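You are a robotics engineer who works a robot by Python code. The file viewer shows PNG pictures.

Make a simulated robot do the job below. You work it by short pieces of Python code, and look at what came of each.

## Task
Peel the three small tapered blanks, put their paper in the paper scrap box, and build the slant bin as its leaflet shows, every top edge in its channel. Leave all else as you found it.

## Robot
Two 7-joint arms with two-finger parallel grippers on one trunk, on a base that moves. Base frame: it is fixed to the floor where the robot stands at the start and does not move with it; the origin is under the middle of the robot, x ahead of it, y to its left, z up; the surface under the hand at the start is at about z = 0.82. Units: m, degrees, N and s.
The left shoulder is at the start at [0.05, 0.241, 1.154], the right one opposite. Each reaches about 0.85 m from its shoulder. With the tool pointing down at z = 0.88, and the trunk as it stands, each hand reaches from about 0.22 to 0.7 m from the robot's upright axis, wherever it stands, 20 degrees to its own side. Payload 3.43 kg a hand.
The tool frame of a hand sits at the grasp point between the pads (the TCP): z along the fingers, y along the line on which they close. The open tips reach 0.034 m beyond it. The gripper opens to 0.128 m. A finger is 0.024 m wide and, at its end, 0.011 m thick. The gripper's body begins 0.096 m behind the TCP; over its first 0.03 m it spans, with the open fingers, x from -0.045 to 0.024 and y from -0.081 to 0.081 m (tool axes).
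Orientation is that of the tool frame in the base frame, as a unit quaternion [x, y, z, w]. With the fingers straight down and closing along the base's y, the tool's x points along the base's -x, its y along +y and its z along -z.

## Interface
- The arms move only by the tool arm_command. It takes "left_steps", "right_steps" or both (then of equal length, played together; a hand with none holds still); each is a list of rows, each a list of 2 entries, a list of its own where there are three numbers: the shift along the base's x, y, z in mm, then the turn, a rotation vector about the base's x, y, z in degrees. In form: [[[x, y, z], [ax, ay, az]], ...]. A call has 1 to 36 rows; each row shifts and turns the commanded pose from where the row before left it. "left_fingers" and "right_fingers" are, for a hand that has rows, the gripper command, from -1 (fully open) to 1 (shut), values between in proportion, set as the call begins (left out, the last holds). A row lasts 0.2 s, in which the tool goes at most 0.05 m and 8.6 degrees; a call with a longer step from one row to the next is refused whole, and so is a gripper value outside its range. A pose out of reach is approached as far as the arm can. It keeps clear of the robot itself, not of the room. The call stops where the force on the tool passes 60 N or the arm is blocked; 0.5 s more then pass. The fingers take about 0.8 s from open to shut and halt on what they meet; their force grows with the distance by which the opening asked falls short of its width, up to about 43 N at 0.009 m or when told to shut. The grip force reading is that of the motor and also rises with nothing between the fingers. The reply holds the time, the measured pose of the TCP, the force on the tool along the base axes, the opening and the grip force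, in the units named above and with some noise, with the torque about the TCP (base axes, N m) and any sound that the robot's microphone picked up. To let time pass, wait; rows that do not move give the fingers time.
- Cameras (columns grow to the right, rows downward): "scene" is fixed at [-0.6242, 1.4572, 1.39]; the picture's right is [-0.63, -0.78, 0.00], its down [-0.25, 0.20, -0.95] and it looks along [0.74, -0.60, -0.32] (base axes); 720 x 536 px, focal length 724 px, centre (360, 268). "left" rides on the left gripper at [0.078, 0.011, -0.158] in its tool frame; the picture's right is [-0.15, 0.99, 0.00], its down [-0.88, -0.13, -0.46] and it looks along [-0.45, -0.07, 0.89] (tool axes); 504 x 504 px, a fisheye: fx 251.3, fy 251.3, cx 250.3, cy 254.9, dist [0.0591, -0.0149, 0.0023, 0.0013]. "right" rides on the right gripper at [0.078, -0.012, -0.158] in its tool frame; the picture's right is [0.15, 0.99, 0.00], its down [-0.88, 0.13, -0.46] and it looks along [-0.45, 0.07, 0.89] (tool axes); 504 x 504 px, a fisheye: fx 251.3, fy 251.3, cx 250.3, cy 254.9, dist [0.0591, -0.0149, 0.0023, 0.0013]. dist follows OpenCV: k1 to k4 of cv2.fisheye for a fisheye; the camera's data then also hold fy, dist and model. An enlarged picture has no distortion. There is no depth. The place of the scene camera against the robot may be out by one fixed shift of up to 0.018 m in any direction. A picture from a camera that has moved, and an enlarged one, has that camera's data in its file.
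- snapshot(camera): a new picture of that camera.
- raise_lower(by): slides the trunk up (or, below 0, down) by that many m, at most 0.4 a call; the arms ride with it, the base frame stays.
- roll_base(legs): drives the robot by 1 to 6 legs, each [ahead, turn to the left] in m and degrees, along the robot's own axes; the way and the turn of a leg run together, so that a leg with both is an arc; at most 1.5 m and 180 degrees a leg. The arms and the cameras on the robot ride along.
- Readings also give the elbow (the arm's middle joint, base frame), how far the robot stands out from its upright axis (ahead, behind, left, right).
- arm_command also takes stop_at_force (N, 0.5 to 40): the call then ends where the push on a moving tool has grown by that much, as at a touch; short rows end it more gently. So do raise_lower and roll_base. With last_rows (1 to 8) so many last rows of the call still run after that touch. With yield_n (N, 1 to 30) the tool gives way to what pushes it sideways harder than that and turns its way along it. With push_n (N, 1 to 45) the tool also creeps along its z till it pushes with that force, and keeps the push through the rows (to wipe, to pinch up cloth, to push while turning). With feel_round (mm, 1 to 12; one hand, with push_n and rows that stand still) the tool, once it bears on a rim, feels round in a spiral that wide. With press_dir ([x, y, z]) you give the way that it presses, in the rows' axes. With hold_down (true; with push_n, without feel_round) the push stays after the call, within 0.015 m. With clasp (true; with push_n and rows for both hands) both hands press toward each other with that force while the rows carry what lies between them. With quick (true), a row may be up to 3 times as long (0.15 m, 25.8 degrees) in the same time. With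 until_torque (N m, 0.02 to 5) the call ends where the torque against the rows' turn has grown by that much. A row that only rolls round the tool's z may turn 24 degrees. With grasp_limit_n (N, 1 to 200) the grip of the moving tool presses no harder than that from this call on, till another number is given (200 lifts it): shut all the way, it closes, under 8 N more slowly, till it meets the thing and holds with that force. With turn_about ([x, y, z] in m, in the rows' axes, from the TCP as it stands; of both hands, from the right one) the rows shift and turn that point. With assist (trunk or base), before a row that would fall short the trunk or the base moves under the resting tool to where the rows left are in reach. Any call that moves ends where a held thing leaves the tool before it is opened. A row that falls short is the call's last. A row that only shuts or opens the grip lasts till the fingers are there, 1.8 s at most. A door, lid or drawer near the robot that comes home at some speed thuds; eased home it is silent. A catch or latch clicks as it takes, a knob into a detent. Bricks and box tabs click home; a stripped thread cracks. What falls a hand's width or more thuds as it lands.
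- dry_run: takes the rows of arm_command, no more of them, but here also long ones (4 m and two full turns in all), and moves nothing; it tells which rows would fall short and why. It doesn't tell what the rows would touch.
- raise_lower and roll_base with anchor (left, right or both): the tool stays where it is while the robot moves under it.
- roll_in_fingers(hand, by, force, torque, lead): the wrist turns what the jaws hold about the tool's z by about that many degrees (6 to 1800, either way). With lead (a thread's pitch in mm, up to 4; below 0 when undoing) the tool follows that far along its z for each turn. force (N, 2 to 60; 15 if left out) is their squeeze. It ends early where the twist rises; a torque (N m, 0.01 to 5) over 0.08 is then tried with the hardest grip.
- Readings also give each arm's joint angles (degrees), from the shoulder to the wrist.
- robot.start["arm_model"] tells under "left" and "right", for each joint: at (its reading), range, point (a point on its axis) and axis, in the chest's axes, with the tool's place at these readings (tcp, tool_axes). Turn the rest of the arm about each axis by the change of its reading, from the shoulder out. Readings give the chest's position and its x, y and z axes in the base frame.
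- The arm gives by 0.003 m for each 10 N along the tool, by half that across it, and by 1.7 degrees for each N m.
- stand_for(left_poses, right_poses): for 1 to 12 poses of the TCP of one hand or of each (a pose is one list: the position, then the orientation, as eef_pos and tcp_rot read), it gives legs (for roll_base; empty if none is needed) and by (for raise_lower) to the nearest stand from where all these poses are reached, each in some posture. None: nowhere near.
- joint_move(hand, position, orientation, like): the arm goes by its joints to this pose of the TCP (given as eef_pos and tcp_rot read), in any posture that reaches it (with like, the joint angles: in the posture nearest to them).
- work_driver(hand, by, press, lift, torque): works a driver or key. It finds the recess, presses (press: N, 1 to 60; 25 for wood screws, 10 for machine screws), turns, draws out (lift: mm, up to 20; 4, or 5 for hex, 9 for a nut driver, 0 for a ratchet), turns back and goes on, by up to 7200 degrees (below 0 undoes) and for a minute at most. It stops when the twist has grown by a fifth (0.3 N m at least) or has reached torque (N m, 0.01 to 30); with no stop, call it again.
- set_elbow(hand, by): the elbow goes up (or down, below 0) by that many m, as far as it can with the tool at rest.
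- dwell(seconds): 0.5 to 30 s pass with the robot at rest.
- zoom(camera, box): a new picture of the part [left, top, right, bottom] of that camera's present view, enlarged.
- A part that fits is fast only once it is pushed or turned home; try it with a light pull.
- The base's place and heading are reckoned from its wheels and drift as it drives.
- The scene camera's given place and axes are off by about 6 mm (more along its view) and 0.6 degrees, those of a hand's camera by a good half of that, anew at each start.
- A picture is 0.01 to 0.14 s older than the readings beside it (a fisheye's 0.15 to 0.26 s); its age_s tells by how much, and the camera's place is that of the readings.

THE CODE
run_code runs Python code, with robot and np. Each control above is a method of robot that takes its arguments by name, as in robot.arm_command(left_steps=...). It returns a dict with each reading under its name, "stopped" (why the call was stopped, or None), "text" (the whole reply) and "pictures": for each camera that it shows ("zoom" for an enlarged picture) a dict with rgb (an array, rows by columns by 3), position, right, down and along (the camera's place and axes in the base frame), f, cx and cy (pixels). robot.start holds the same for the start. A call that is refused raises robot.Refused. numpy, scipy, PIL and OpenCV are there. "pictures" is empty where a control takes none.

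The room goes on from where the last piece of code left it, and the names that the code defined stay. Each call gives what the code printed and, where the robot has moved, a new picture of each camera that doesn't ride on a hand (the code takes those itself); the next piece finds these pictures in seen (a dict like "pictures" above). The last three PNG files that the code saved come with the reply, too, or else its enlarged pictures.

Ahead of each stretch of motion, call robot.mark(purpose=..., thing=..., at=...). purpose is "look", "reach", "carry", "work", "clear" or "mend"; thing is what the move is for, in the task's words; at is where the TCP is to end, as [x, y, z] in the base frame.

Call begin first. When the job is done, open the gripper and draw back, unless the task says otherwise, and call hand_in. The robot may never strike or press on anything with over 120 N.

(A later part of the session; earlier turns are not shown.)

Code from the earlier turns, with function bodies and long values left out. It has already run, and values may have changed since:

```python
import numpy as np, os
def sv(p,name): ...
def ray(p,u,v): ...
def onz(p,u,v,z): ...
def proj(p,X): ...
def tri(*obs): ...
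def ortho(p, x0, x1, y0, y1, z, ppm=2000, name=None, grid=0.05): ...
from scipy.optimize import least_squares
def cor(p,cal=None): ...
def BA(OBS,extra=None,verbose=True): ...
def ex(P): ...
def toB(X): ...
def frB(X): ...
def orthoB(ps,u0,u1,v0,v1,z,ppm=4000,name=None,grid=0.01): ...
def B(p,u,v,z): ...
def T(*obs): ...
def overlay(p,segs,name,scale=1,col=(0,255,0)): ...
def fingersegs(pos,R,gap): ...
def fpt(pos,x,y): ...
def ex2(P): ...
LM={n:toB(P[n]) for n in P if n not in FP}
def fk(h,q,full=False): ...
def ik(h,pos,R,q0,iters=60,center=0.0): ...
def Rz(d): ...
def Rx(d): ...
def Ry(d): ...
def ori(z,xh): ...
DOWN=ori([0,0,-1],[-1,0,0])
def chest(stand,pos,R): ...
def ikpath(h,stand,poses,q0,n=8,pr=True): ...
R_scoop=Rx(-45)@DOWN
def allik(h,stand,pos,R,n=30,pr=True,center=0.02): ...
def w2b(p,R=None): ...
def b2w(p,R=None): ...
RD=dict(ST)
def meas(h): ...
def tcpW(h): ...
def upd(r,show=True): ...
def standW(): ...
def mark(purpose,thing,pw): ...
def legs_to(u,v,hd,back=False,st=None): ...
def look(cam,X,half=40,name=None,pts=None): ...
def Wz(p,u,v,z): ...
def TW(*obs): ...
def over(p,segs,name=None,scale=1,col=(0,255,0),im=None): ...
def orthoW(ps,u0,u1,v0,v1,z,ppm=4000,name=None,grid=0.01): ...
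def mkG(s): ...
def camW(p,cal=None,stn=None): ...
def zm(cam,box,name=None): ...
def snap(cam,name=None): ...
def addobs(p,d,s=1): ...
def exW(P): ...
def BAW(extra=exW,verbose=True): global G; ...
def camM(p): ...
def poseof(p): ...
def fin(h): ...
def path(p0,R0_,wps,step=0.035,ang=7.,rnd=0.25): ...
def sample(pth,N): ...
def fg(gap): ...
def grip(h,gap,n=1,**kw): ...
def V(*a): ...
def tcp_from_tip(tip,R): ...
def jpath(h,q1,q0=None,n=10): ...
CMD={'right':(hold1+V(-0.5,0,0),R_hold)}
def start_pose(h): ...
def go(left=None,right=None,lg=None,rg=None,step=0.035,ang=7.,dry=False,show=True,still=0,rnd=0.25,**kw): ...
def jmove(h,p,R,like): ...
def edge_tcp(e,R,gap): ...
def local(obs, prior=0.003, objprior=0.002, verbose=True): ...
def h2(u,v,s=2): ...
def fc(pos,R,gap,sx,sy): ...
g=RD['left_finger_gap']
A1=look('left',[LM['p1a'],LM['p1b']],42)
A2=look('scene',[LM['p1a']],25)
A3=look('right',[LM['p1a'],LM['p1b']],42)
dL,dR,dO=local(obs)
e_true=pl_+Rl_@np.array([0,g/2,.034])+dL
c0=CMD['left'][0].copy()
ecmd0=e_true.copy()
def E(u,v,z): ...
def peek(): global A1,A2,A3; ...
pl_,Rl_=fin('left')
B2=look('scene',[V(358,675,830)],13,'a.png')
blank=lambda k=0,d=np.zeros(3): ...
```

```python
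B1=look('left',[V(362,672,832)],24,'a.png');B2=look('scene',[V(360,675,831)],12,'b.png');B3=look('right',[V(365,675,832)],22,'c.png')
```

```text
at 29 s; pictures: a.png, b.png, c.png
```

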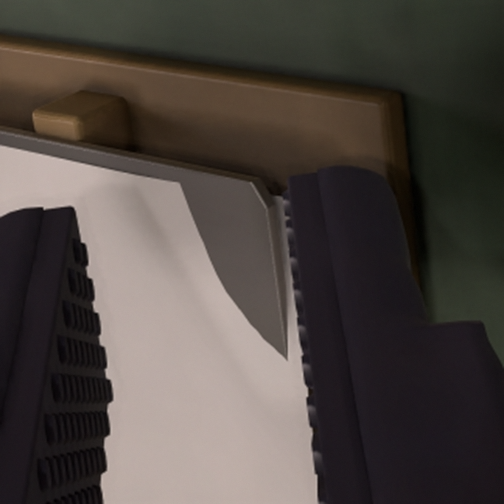

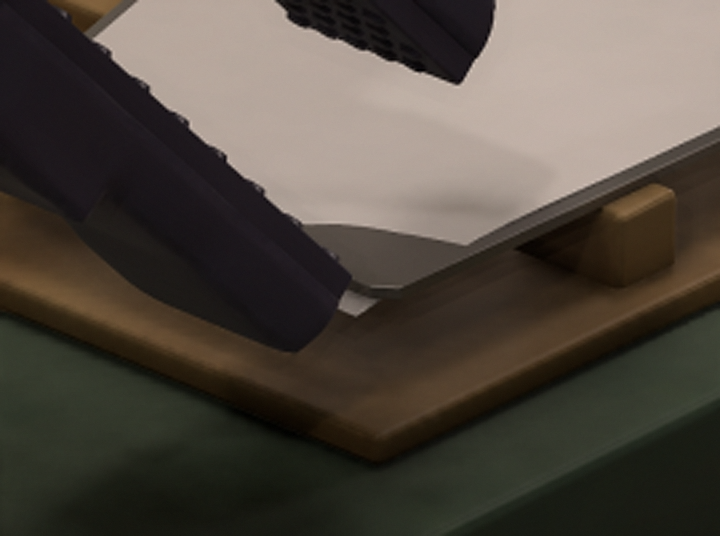

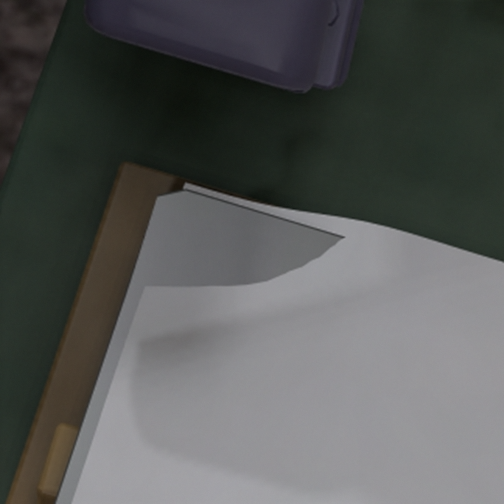

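```python
OFF={'left':dL.copy(),'right':dR.copy(),'scene':np.zeros(3)}
def camO(p):
    q=camW(p);q['position']=q['position']+OFF[p['cam']];return q
def TO(*obs):
    X,e=tri(*[(camO(p),u,v) for p,u,v in obs]);return X*1000,e*1000
def ZO(p,u,v,z): return onz(camO(p),u,v,z)*1000
print('corner',TO((B2,356,316),(B3,185,183)))
print('b1a',TO((B2,399,289),(B3,157,197),(B1,253,181)))
print('cross',TO((B2,468,245),(B3,144,286),(B1,180,182)))
for uv in [(144,286),(200,286),(255,284),(300,267),(345,238),(183,190)]: print(ZO(B3,*uv,0.832))
pl_,Rl_=fin('left');print('edge now',(pl_+Rl_@np.array([0,g/2,.034])+dL)*1000)
```

```text
corner (array([354.5628, 682.5486, 829.7089]), array([0.025, 0.025]))
b1a (array([352.5264, 678.1165, 831.6483]), array([0.4023, 0.2785, 0.5235]))
cross (array([354.432 , 665.3342, 831.879 ]), array([0.6347, 0.1445, 0.733 ]))
[354.3191 665.2042 832.    ]
[360.682 667.391 832.   ]
[366.8967 669.8191 832.    ]
[371.4587 673.8849 832.    ]
[375.6355 679.6237 832.    ]
[355.1086 679.6236 832.    ]
edge now [358.8674 691.6586 839.91  ]
at 29 s; pictures: none, as the robot has not moved
```

```python
piv=V(400,537,830.5)-dR;pR,RR=CMD['right'];Rt=Rx(4)
mark('mend','paper corner of first blank',E(358,686,837.5))
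go(right=[(piv+Rt@(pR-piv),Rt@RR)],left=[(E(358,686,838),R_scoop)],step=0.003,ang=1.5,still=2)
pl_,Rl_=fin('left');print('edge now',(pl_+Rl_@np.array([0,g/2,.034])+dL)*1000)
B1=look('left',[V(362,675,840)],30,'a.png');B2=look('scene',[V(360,675,838)],16,'b.png');B3=look('right',[V(365,677,840)],26,'c.png')
```

```text
t 29.8 stopped: None
  * left_mean force [-0.16, 0.15, -0.06]
  * right_mean force [-0.12, 0.09, -0.46]
  * left joints allow a turn about the tool's z of [220.0, -120.0]
  * right joints allow a turn about the tool's z of [270.0, -120.0]
  left W [359.2032 702.9994 872.    ] z [ 0.008 -0.704 -0.711] F [0.1576 0.381  0.    ] gap 0.0223 gf 0.0 q [60.4, 64.1, -80.7, 128.5, 93.7, -45.0, 53.6] elb [0.21 1.13 1.08]
  right W [402.7809 558.6372 861.2   ] z [-0.099  0.686 -0.721] F [-0.8462  0.4289  0.4   ] gap 0.0981 gf 20.6 q [60.9, 50.9, -76.9, 112.1, -78.3, 55.6, -50.8] elb [0.26 0.15 1.05]
   left fin [358.1 699.5 872. ] err [ 0.   0.1 -0.3] [ 0.22 -0.29 -0.03]
   right fin [403.3 558.5 860.7] err [1.2 0.5 1.2] [-0.13  0.1  -0.17]
edge now [359.9114 685.2127 837.327 ]
at 30 s; pictures: scene, a.png, b.png, c.png
```

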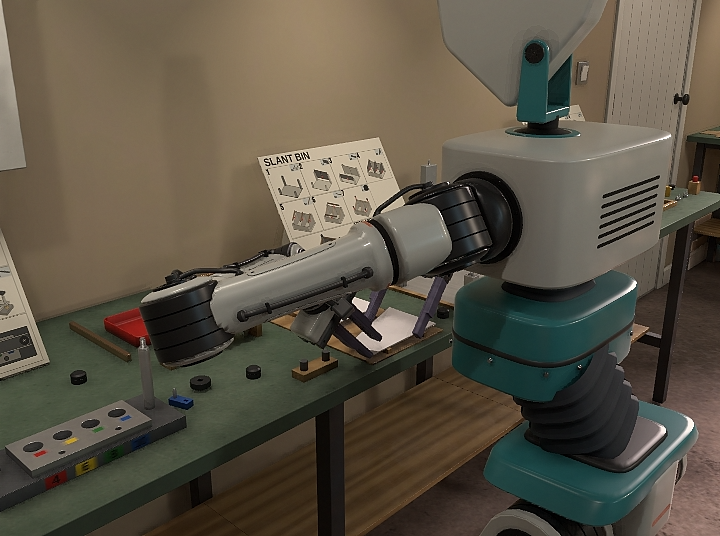

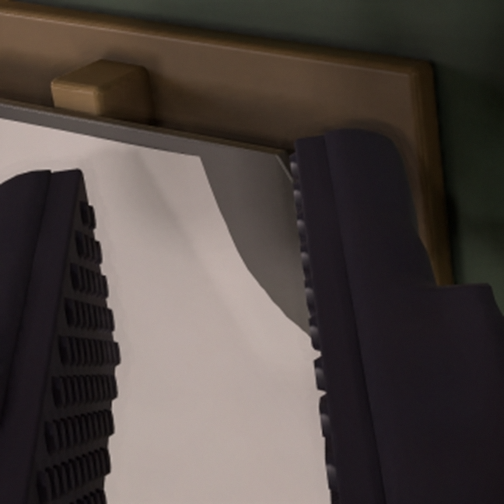

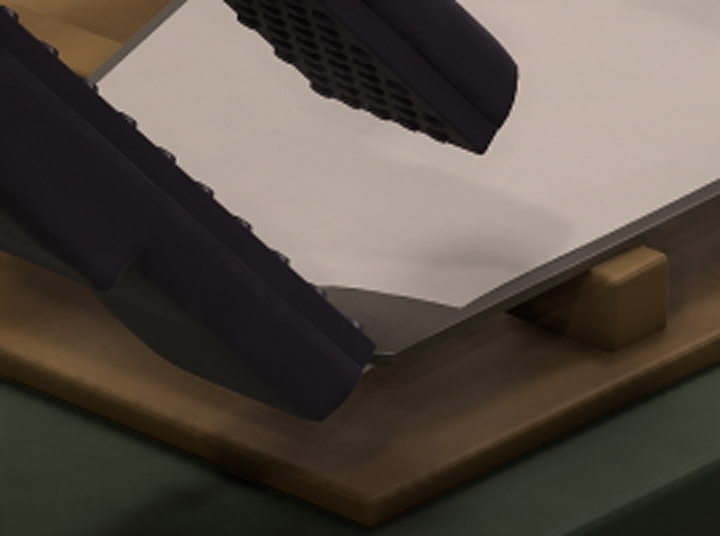

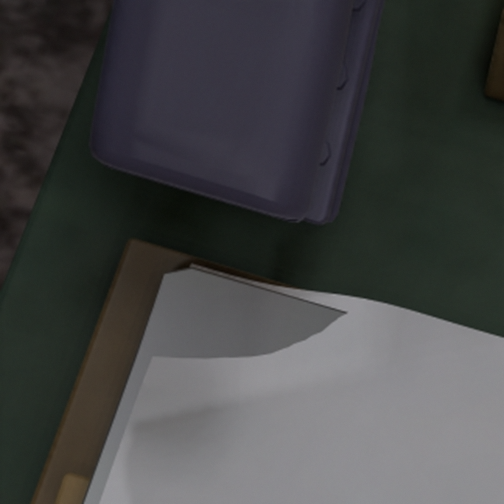

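```python
print('b1a',TO((B2,392,355),(B3,165,273),(B1,276,153)))
print('cross',TO((B2,462,307),(B3,152,357),(B1,200,156)))
print('finger',(fc(pl_+dL,Rl_,g,1,1))*1000,proj(camW(B2),fc(pl_+dL,Rl_,g,1,1)))
A2=look('scene',[LM[n] for n in ('p1a','p1b','p1c','p1d')]);over(A2,blank(0,dO),'b.png',1);
F5=zm('left',[175,190,325,340],'a.png')
```

```text
b1a (array([352.9192, 677.6586, 831.7814]), array([0.3543, 0.2952, 0.1341]))
cross (array([355.0831, 664.4855, 832.0672]), array([0.6517, 0.3071, 0.3801]))
finger [348.4144 685.7163 836.775 ] [[370.385  346.6741]]
at 30 s; pictures: b.png, a.png
```

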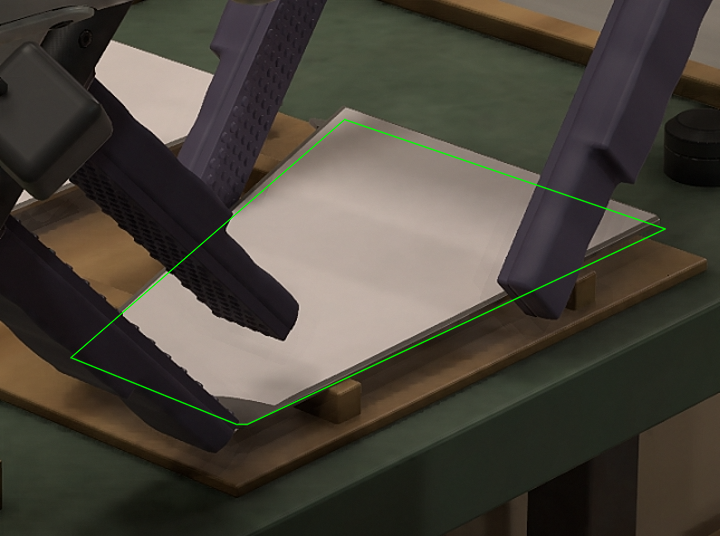

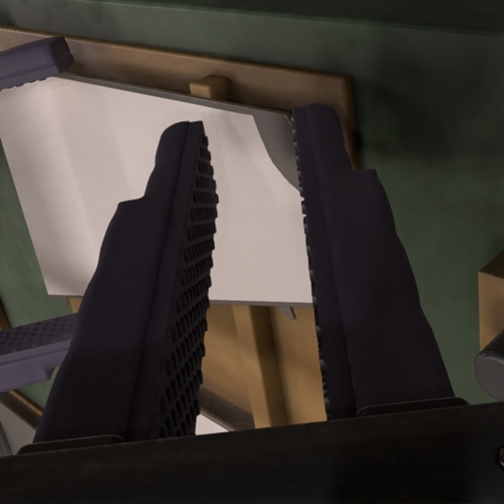

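```python
go(right=[(pR+V(-0.5,10,-1),RR)],left=[(E(357,697.5,837),R_scoop),(E(357,697.5,829),R_scoop)],step=0.004,ang=1.5,still=2)
pl_,Rl_=fin('left');print('edge now',(pl_+Rl_@np.array([0,g/2,.034])+dL)*1000)
B1=look('left',[V(362,685,832)],30,'a.png');B2=look('scene',[V(360,685,830)],16,'b.png');B3=look('right',[V(365,687,832)],26,'c.png')
```

```text
t 31.5 stopped: None
  * left_mean force [0.21, -0.14, -0.48]
  * right_mean force [-0.29, -0.87, 1.94]
  * left joints allow a turn about the tool's z of [220.0, -120.0]
  * right joints allow a turn about the tool's z of [220.0, -120.0]
  left W [359.6018 713.8585 863.5   ] z [ 0.008 -0.704 -0.711] F [0.3408 0.2527 0.1   ] gap 0.0223 gf 0.1 q [58.8, 66.0, -80.7, 127.7, 95.4, -44.3, 49.6] elb [0.21 1.13 1.07]
  right W [403.5203 569.7491 860.    ] z [-0.095  0.631 -0.77 ] F [-0.0332 -0.9049  1.8   ] gap 0.098 gf 19.9 q [63.7, 47.6, -78.8, 112.7, -83.2, 57.7, -43.7] elb [0.27 0.16 1.05]
   left fin [357.8 712.5 863.4] err [0.7 1.7 0.1] [ 0.23 -0.26  0.07]
   right fin [403.2 570.6 860.1] err [1.6 0.7 3. ] [-0.23 -0.04 -0.29]
edge now [359.6642 698.2817 828.7501]
at 32 s; pictures: scene, a.png, b.png, c.png
```

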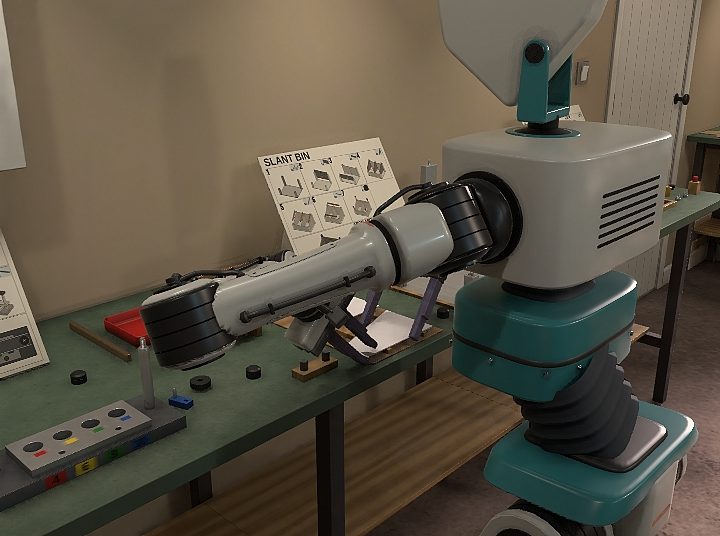

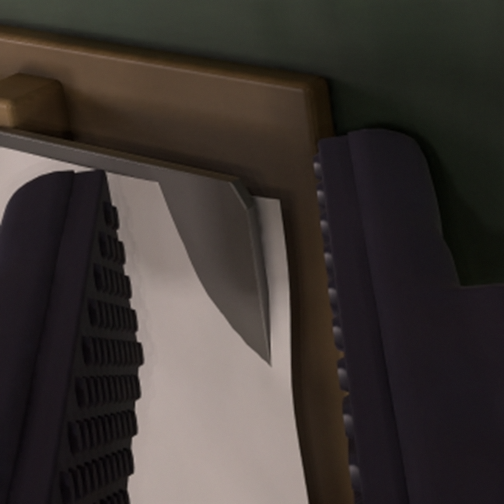

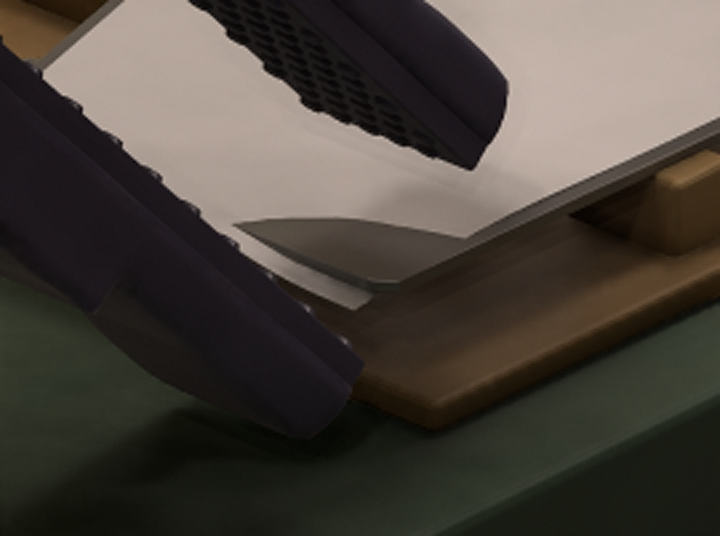

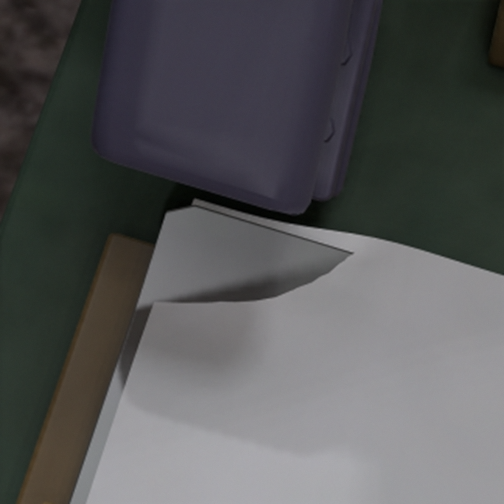

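```python
print('b1a',TO((B2,396,283),(B3,166,212),(B1,231,180)))
print('corner',TO((B2,353,309),(B3,194,199),(B1,279,198)))
print('finger',TO((B2,363,364),(B1,321,139)),(fc(pl_+dL,Rl_,g,1,1))*1000,proj(camW(B2),fc(pl_+dL,Rl_,g,1,1)))
print('board',TO((B2,433,404),(B3,110,237),(B1,318,80)), 'board bottom',TO((B2,436,432),(B1,331,120)))
```

```text
b1a (array([352.8645, 688.0638, 832.3403]), array([0.7603, 0.5086, 0.3044]))
corner (array([355.0331, 692.8236, 830.0946]), array([0.96  , 0.5768, 0.4802]))
finger (array([348.2058, 697.8201, 827.3618]), array([0.5121, 0.5121])) [348.166  698.7654 828.2046] [[353.3686 362.5439]]
board (array([344.542 , 691.4992, 821.1028]), array([1.2358, 0.4131, 1.0329])) board bottom (array([353.6704, 681.7771, 810.8335]), array([1.8799, 1.8799]))
at 32 s; pictures: none, as the robot has not moved
```

```python
c0=CMD['left'][0].copy();ecmd0=V(359.7,697.8,828.3)
mark('work','paper corner of first blank',E(359.7,689.6,840))
go(left=[(E(359.7,690.6,827.6),R_scoop,0.003),(E(359.7,690.4,833),R_scoop,0.002),(E(359.7,689.4,840),R_scoop,0.002)],rnd=0,still=2)
pl_,Rl_=fin('left');print('edge now',(pl_+Rl_@np.array([0,g/2,.034])+dL)*1000)
B1=look('left',[V(362,680,838)],36,'a.png');B2=look('scene',[V(360,680,836)],18,'b.png');B3=look('right',[V(365,682,838)],30,'c.png')
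```

```text
t 34.0 stopped: None
  * left_mean force [-0.13, -0.23, 0.04]
  * right_mean force [-0.87, -0.32, 2.69]
  * left joints allow a turn about the tool's z of [220.0, -120.0]
  left W [357.0347 704.7366 875.8   ] z [ 0.008 -0.704 -0.711] F [ 0.0734  0.4946 -0.1   ] gap 0.0223 gf 0.0 q [60.1, 64.9, -79.9, 129.0, 94.4, -45.4, 53.2] elb [0.21 1.13 1.08]
  right W [403.5203 569.7491 860.    ] z [-0.096  0.632 -0.769] F [-0.8099 -0.6886  2.4   ] gap 0.098 gf 19.7 q [63.7, 47.6, -78.7, 112.6, -83.2, 57.7, -43.8] elb [0.27 0.16 1.05]
   left fin [355.5 703.7 875.1] err [-1.5  1.3  0.1] [ 0.22 -0.21  0.07]
edge now [357.3595 689.4843 840.4242]
at 34 s; pictures: scene, a.png, b.png, c.png
```

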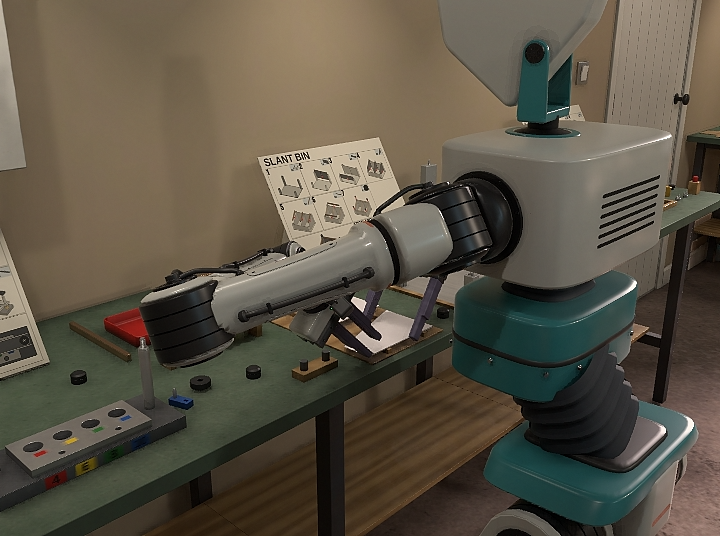

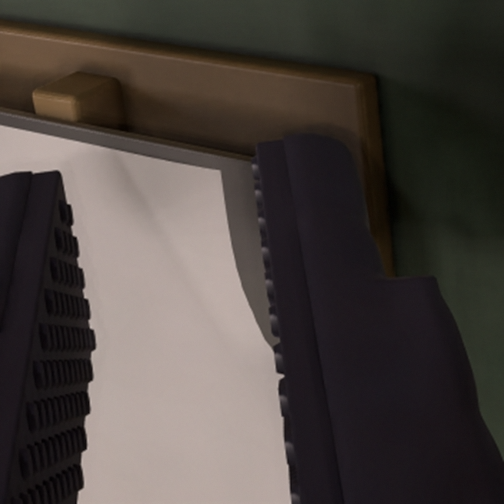

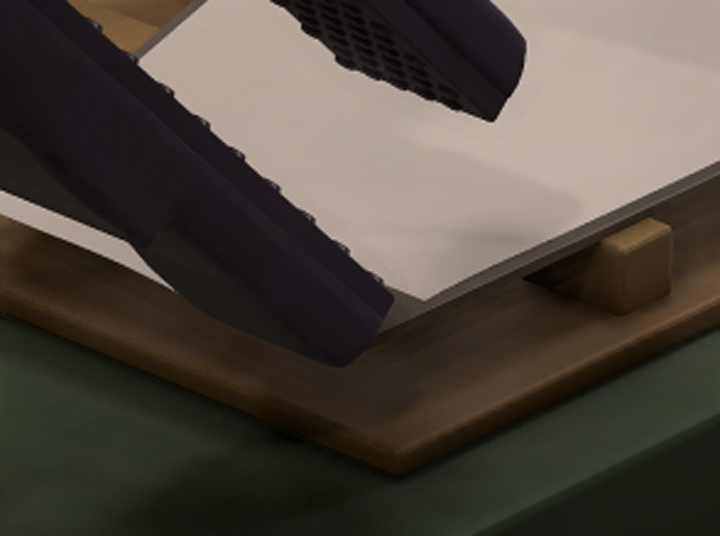

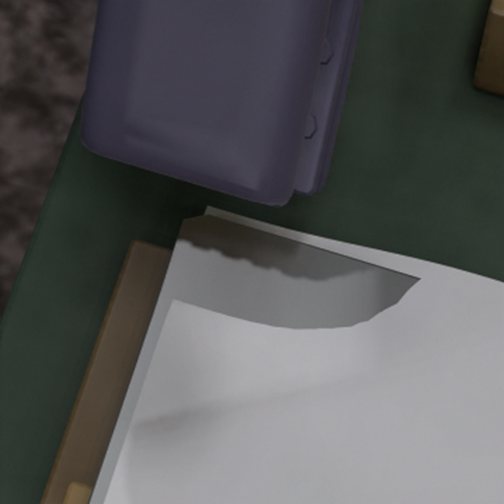

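```python
mark('mend','paper corner of first blank',E(359.7,704,834))
go(left=[(E(359.7,701,841),R_scoop,0.005),(E(359.7,705,832),R_scoop,0.005)],still=2)
pl_,Rl_=fin('left');print('edge now',(pl_+Rl_@np.array([0,g/2,.034])+dL)*1000)
B1=look('left',[V(380,680,832)],48,'a.png');B2=look('scene',[V(375,680,832)],18,'b.png');B3=look('right',[V(382,682,832)],40,'c.png')
```

```text
t 35.7 stopped: None
  * left_mean force [-0.15, -0.07, -0.11]
  * right_mean force [-0.63, 0.06, 2.5]
  * left joints allow a turn about the tool's z of [220.0, -120.0]
  left W [356.7169 721.6667 865.7   ] z [ 0.008 -0.704 -0.711] F [-0.5788  0.187  -0.4   ] gap 0.0223 gf 0.0 q [58.4, 67.6, -79.7, 128.1, 97.0, -44.8, 48.0] elb [0.2  1.14 1.08]
  right W [403.5203 569.7491 860.    ] z [-0.096  0.632 -0.769] F [-1.374  -0.4026  2.8   ] gap 0.098 gf 19.6 q [63.7, 47.6, -78.7, 112.6, -83.1, 57.7, -43.8] elb [0.27 0.16 1.05]
   left fin [356.6 718.9 866.3] err [-0.5  0.9 -0.7] [ 0.17 -0.21  0.12]
edge now [358.4105 704.6662 831.6288]
at 36 s; pictures: scene, a.png, b.png, c.png
```

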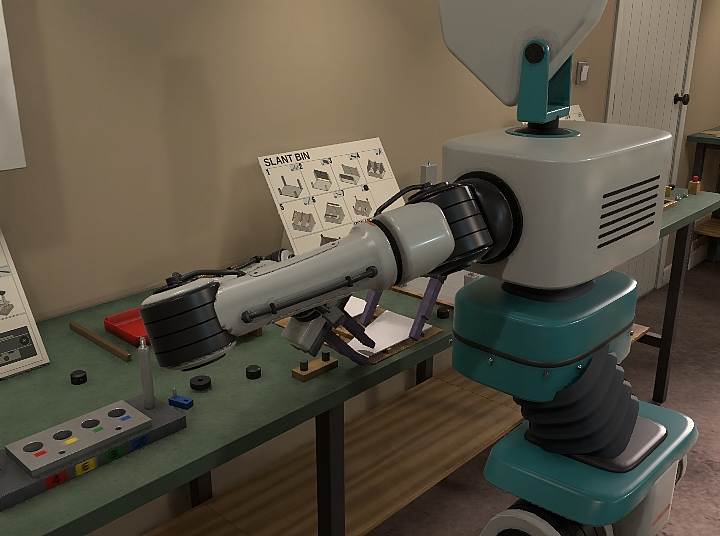

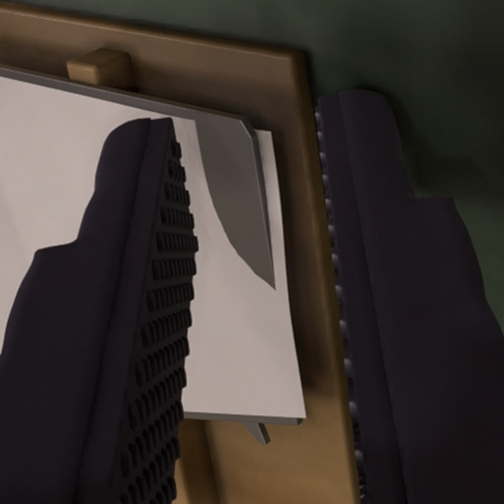

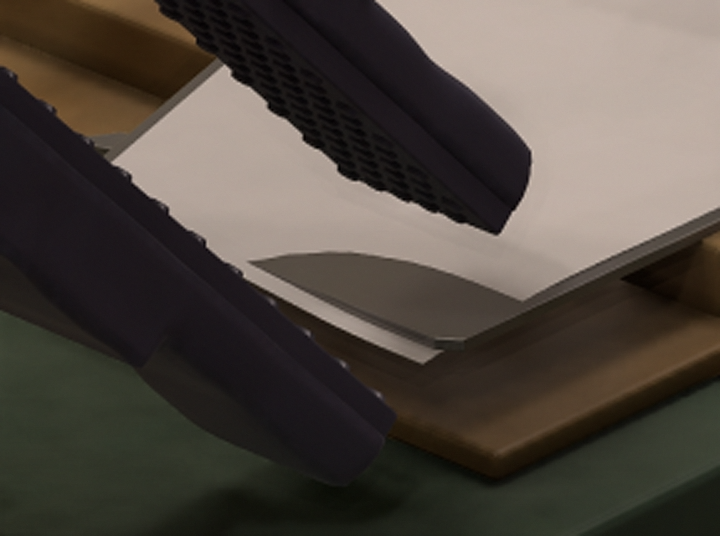

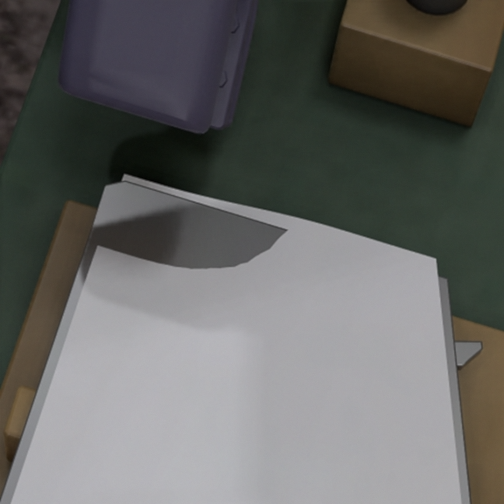

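```python
def peek(c=(362,684,833),hl=30,hs=14,hr=26):
    global B1,B2,B3,pl_,Rl_
    pl_,Rl_=fin('left');g=RD['left_finger_gap'];print('edge now',(pl_+Rl_@np.array([0,g/2,.034])+OFF['left'])*1000)
    B1=look('left',[V(*c)],hl,'a.png');B2=look('scene',[V(*c)],hs,'b.png');B3=look('right',[V(*c)],hr,'c.png')
mark('work','paper corner of first blank',E(361,690.2,827.3))
go(left=[(E(361,697,827.3),R_scoop,0.004),(E(361,690.2,827.3),R_scoop,0.003)],rnd=0,still=2)
peek()
```

```text
t 37.4 stopped: None
  * left_mean force [0.05, 0.05, 0.24]
  * right_mean force [-0.5, -0.36, 2.11]
  * left joints allow a turn about the tool's z of [220.0, -120.0]
  left W [358.4821 705.6338 861.4   ] z [ 0.008 -0.704 -0.711] F [ 0.1097 -0.6229 -0.1   ] gap 0.0223 gf 0.2 q [58.3, 64.4, -80.4, 127.6, 93.5, -44.4, 51.6] elb [0.21 1.13 1.07]
  right W [403.5203 569.7491 860.    ] z [-0.096  0.632 -0.769] F [-0.9088 -0.6739  1.9   ] gap 0.098 gf 20.2 q [63.7, 47.6, -78.7, 112.6, -83.1, 57.7, -43.8] elb [0.27 0.16 1.05]
   left fin [357.4 703.7 861.9] err [-1.   0.5 -0.5] [ 0.27 -0.18  0.04]
edge now [359.1905 689.4504 827.1615]
at 37 s; pictures: scene, a.png, b.png, c.png
```

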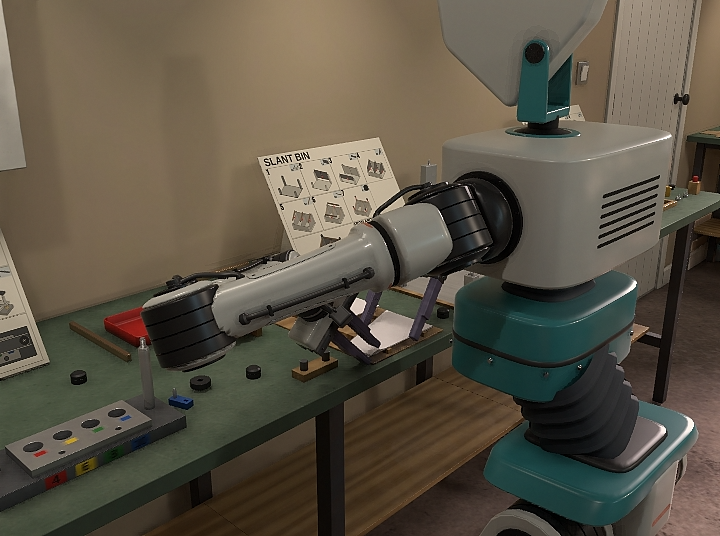

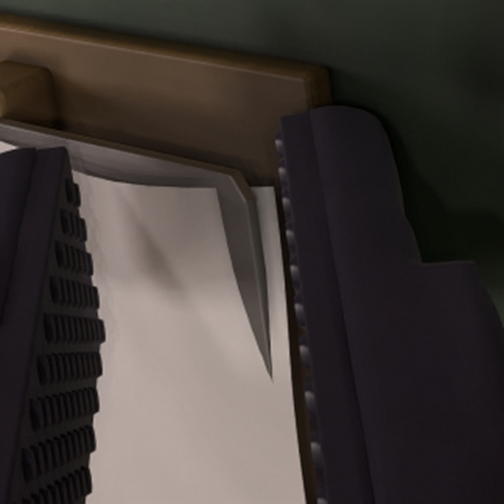

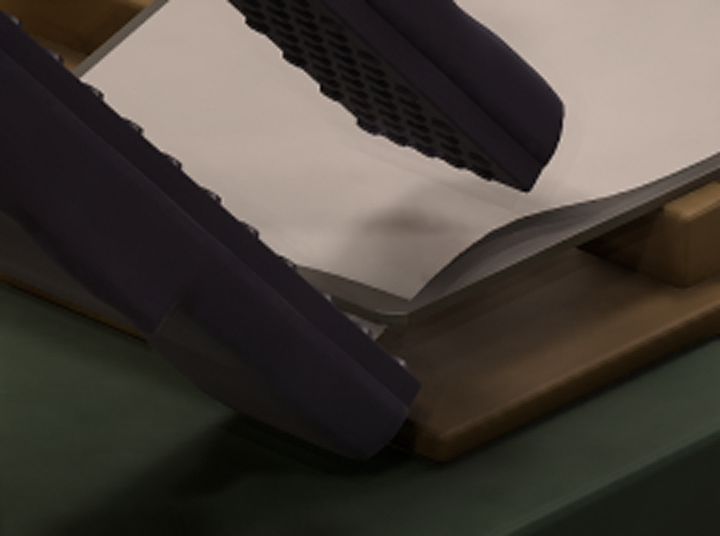

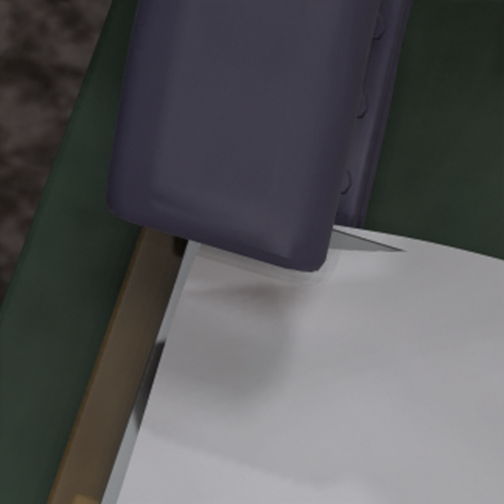

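```python
go(left=[(E(361,690.6,831.3),R_scoop,0.002)],rnd=0,still=2)
peek()
```

```text
t 38.7 stopped: None
  * left_mean force [0.09, 0.05, -0.58]
  * right_mean force [-0.34, -0.55, 2.6]
  * left joints allow a turn about the tool's z of [220.0, -120.0]
  left W [358.1127 707.9127 864.7   ] z [ 0.008 -0.702 -0.712] F [-0.2125 -0.0696 -0.9   ] gap 0.0223 gf 0.3 q [58.6, 64.8, -80.0, 127.9, 94.0, -44.8, 51.7] elb [0.21 1.13 1.08]
  right W [403.5056 569.6501 860.    ] z [-0.096  0.632 -0.769] F [ 0.4946 -0.0734  3.    ] gap 0.098 gf 20.0 q [63.7, 47.6, -78.7, 112.7, -83.2, 57.7, -43.8] elb [0.27 0.16 1.05]
   left fin [359.2 706.5 864.9] err [ 0.9  2.9 -1.4] [ 0.32 -0.22  0.01]
edge now [361.069  692.3029 830.2008]
at 39 s; pictures: scene, a.png, b.png, c.png
```

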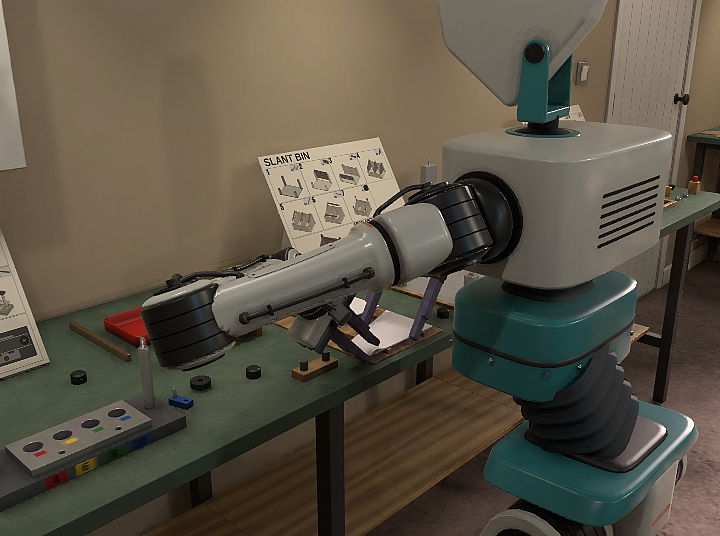

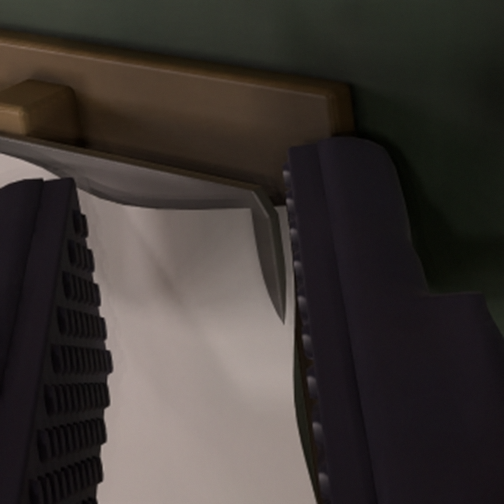

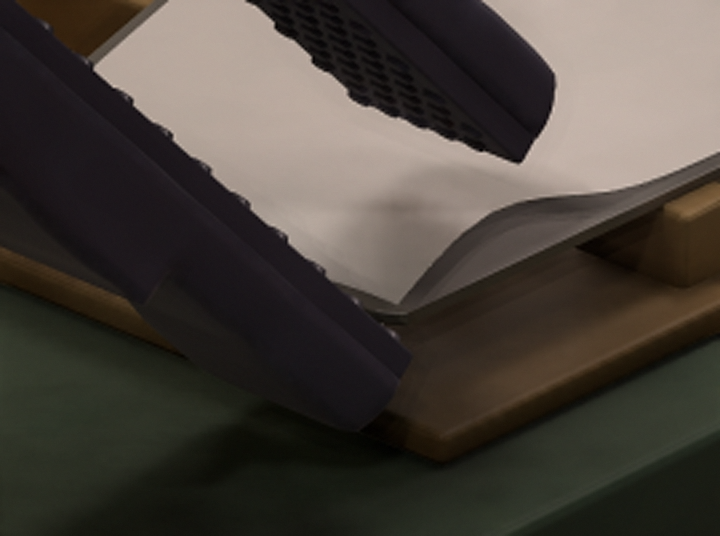

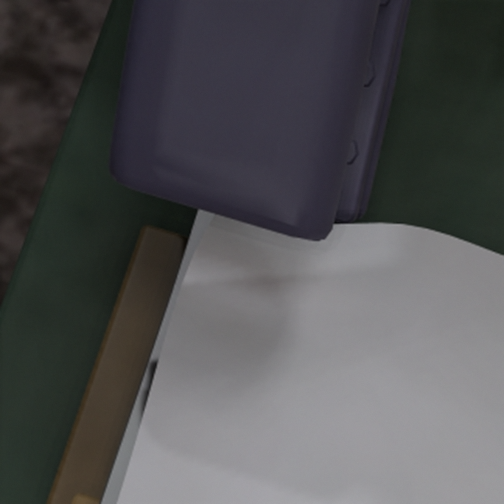

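```python
R_pin=Rx(-55)@DOWN
pRn=CMD['right'][0]+V(-5,30,0.5)
mark('mend','first tapered blank',pRn)
preL=edge_tcp(V(360,700,915),R_pin,0.016)
go(left=[(E(361,700,831),R_scoop,0.006),(E(361,712,850),R_scoop,0.02),(preL,R_pin)],right=[(CMD['right'][0]+V(0,0,0.5),RR,0.0002),(pRn,RR,0.008)],rg=0.108,lg=0.016,step=0.025)
grip('right',0,grasp_limit_n=30)
go(right=[(pRn+V(1,-3,15),RR),(pRn+V(1.5,-9,34),RR)],step=0.008,still=2)
A2=look('scene',[V(353,680,900),V(474,510,825),V(353,510,825)],40,'b.png')
A3=look('right',[V(353,680,900),V(415,680,900),V(353,560,850)],60,'c.png')
A1=look('left',[V(353,675,897),V(415,675,897)],60,'a.png')
```

```text
t 40.7 stopped: None
  * left joints allow a turn about the tool's z of [210.0, -140.0]
  * right joints allow a turn about the tool's z of [210.0, -130.0]
  left W [359.4146 726.2199 941.7   ] z [ 0.006 -0.816 -0.578] F [-0.6484  0.3995  0.2   ] gap 0.0163 gf 0.1 q [58.4, 74.0, -70.9, 129.5, 117.1, -45.2, 37.0] elb [0.17 1.15 1.1 ]
  right W [396.0726 599.2623 860.2   ] z [-0.096  0.631 -0.77 ] F [1.1174 0.0363 0.4   ] gap 0.1083 gf 0.1 q [64.2, 43.1, -79.8, 113.1, -87.0, 56.8, -38.1] elb [0.29 0.18 1.05]
   left fin [359.4 724.  940.3] err [-0.6  0.8 -0.8] [0.34 0.17 0.42]
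   right fin [396.4 600.4 858.7] err [-0.2  0.5  1.2] [-0.26  0.04 -0.29]
t 41.9 stopped: None
  * left_mean force [0.15, -0.16, 0.02]
  * right_mean force [-0.15, 0.22, 0.01]
  * right joints allow a turn about the tool's z of [210.0, -130.0]
  left W [359.2863 726.0368 941.4   ] z [ 0.002 -0.816 -0.579] F [ 0.7913 -0.1175 -0.5   ] gap 0.0163 gf 0.0 q [58.3, 74.0, -70.9, 129.5, 117.2, -45.1, 36.9] elb [0.17 1.15 1.1 ]
  right W [396.0726 599.2623 860.4   ] z [-0.095  0.633 -0.768] F [-0.0696  0.2125  1.4   ] gap 0.0886 gf 27.1 q [64.1, 43.2, -79.8, 113.2, -87.2, 56.7, -38.0] elb [0.29 0.18 1.05]
t 43.6 stopped: None
  * left_mean force [0.07, 0.21, 0.52]
  * right_mean force [-0.2, -0.06, -2.2]
  * right joints allow a turn about the tool's z of [210.0, -130.0]
  left W [359.3999 726.121  941.4   ] z [ 0.002 -0.816 -0.579] F [-0.8756  0.231  -0.2   ] gap 0.0163 gf 0.0 q [58.3, 74.0, -70.9, 129.5, 117.2, -45.1, 36.9] elb [0.17 1.15 1.1 ]
  right W [399.2102 591.1134 894.    ] z [-0.098  0.633 -0.768] F [-0.3485 -1.6669 -2.4   ] gap 0.0886 gf 27.7 q [67.1, 44.8, -77.1, 114.8, -83.4, 60.1, -37.1] elb [0.29 0.18 1.06]
   right fin [399.2 592.  892.9] err [1.1 1.  1.4] [-0.17 -0.06 -0.34]
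at 44 s; pictures: scene, b.png, c.png, a.png
```

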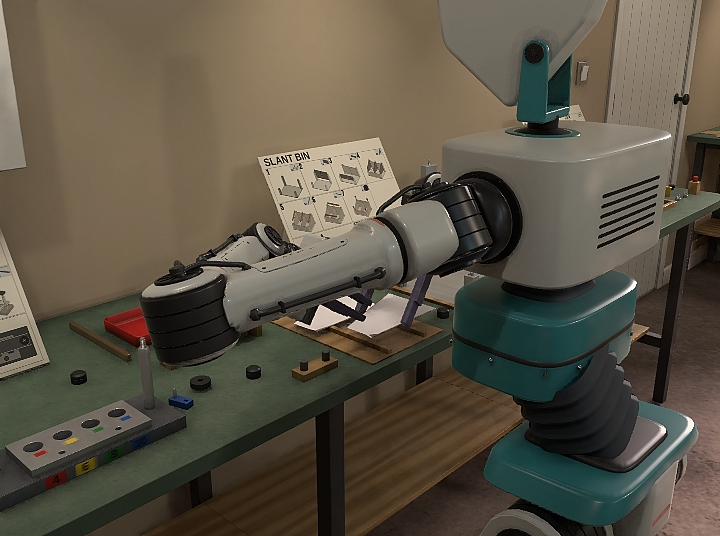

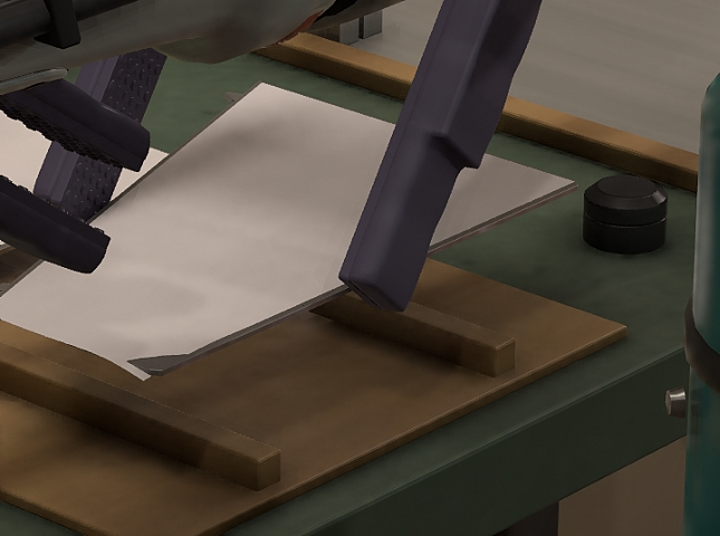

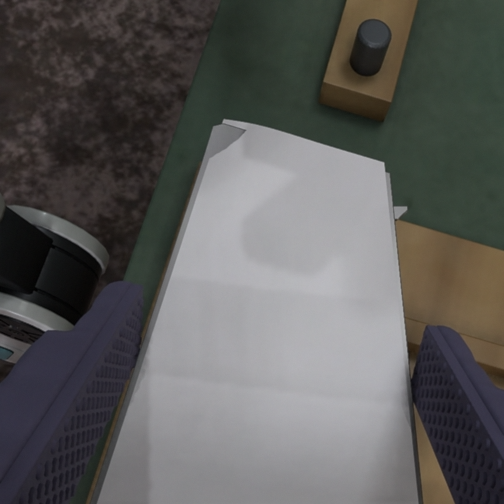

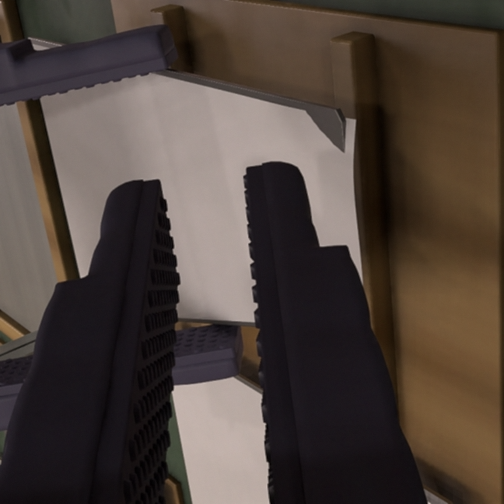

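```python
pR,RR=CMD['right'];piv=pR+0.034*RR[:,2]+V(2.5,-15.5,0);Rt=Rx(26)
R_pin=Rx(-62)@DOWN
tipL=V(360,690,912)-OFF['left']
mark('work','first tapered blank',piv+Rt@(pR-piv))
go(right=[(piv+Rx(13)@(pR-piv),Rx(13)@RR),(piv+Rt@(pR-piv),Rt@RR)],left=[(tcp_from_tip(tipL,R_pin),R_pin)],lg=0.012,ang=4,step=0.01,still=2)
pl_,Rl_=fin('left');g=RD['left_finger_gap']
B1=look('left',[V(375,670,902)],45,'a.png');B2=look('scene',[V(365,672,902)],22,'b.png');B3=look('right',[V(380,670,902)],45,'c.png')
```

```text
t 45.8 stopped: None
  * left_mean force [-0.04, 0.04, -0.08]
  * right_mean force [0.07, -0.07, -1.72]
  * left joints allow a turn about the tool's z of [200.0, -160.0]
  * right joints allow a turn about the tool's z of [310.0, -100.0]
  left W [358.1458 721.7579 930.8   ] z [ 0.009 -0.882 -0.47 ] F [0.7952 0.5896 0.1   ] gap 0.0124 gf 0.1 q [54.7, 74.8, -74.3, 127.0, 127.9, -39.2, 21.2] elb [0.16 1.15 1.09]
  right W [398.7196 578.9536 889.    ] z [-0.101  0.905 -0.413] F [-0.4397 -0.238  -2.    ] gap 0.0886 gf 27.4 q [46.2, 52.5, -66.3, 109.2, -58.2, 47.8, -75.1] elb [0.22 0.14 1.01]
   left fin [358.1 720.6 930.5] err [-0.2  2.3 -0.2] [ 0.1  -0.06  0.21]
   right fin [398.8 579.5 888.8] err [ 0.6 -0.6  2.5] [-0.29  0.6  -0.33]
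at 46 s; pictures: scene, a.png, b.png, c.png
```

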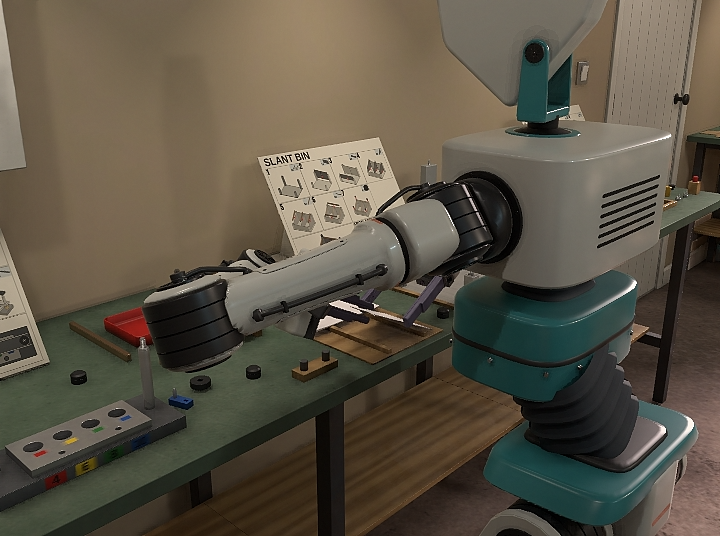

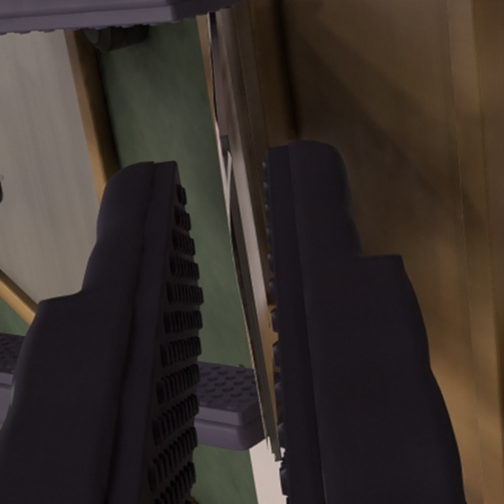

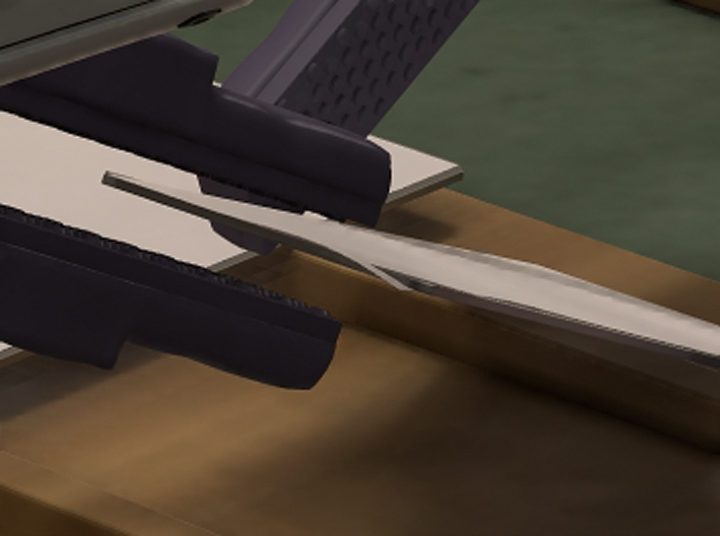

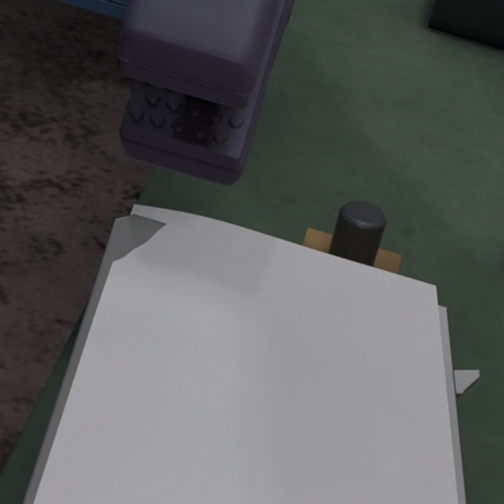

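```python
def rel(known,free,prior=0.003,base=None):
    # known: (pic,body,X,u,v); free: {name:[(pic,u,v),...]} ; returns offsets and free points
    idx={'left':0,'right':3};names=list(free);b0=np.r_[OFF['left'],OFF['right']]
    kr=[(ray(camW(p),u,v),p['cam'],b,np.array(X)) for p,b,X,u,v in known]
    fr=[(ray(camW(p),u,v),p['cam'],i) for i,n in enumerate(names) for p,u,v in free[n]]
    X0=[tri(*[(camO(p),u,v) for p,u,v in free[n]])[0] for n in names]
    def res(x):
        r=[]
        for (o,d),c,b,X in kr:
            if c in idx: o=o+x[idx[c]:idx[c]+3]
            if b in idx: X=X+x[idx[b]:idx[b]+3]
            w=X-o;r.append((w-d*(w@d))/0.0003)
        for (o,d),c,i in fr:
            if c in idx: o=o+x[idx[c]:idx[c]+3]
            w=x[6+3*i:9+3*i]-o;r.append((w-d*(w@d))/0.0003)
        return np.r_[np.concatenate(r),(x[:6]-b0)/prior]
    s=least_squares(res,np.r_[b0,np.ravel(X0)],loss='soft_l1',x_scale=0.001)
    print('res',(np.linalg.norm(s.fun[:-6].reshape(-1,3),axis=1)*0.3).round(1),'dL',(s.x[:3]*1000).round(1),'dR',(s.x[3:6]*1000).round(1))
    OFF['left']=s.x[:3].copy();OFF['right']=s.x[3:6].copy()
    return dict(zip(names,s.x[6:].reshape(-1,3)))
Q=rel([(B2,'left',fc(pl_,Rl_,g,1,1),341,323),(B2,'left',fc(pl_,Rl_,g,1,-1),377,228),(B3,'left',fc(pl_,Rl_,g,1,1),124,144),(B3,'left',fc(pl_,Rl_,g,-1,1),240,174)],
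 {'pc':[(B2,404,290),(B3,134,205),(B1,234,155)],'bf':[(B2,105,176),(B3,447,308),(B1,272,440)],'pf':[(B2,108,172),(B3,436,286)],'b1a':[(B3,115,219),(B1,226,138)]})
for n in Q: print(n,(Q[n]*1000).round(1),'tool',(Rl_.T@(Q[n]-pl_-OFF['left'])*1000).round(1))
def ovO(p,segs,name,s=1):
    over(p,[np.asarray(x)-OFF[p['cam']] for x in segs],name,s)
sg=fingersegs(pl_+OFF['left'],Rl_,g)+list(Q.values())
ovO(B1,sg,'a.png',2);ovO(B3,sg,'c.png',2);ovO(B2,sg,'b.png')
```

```text
res [0.5 0.1 0.6 0.4 1.1 0.4 0.4 0.2 0.4 2.2 0.  0.  0.2 0.2] dL [ 1.6  0.1 -3.1] dR [-1.4  3.8 -3.4]
pc [354.6 676.2 902.9] tool [ 5.2  0.7 50.7]
bf [414.3 672.9 902.7] tool [-54.4  -0.8  53.9]
pf [411.6 675.4 904.9] tool [-51.7  -1.6  50.7]
b1a [352.7 672.5 901.7] tool [ 7.1 -0.  54.4]
at 46 s; pictures: a.png, c.png, b.png
```

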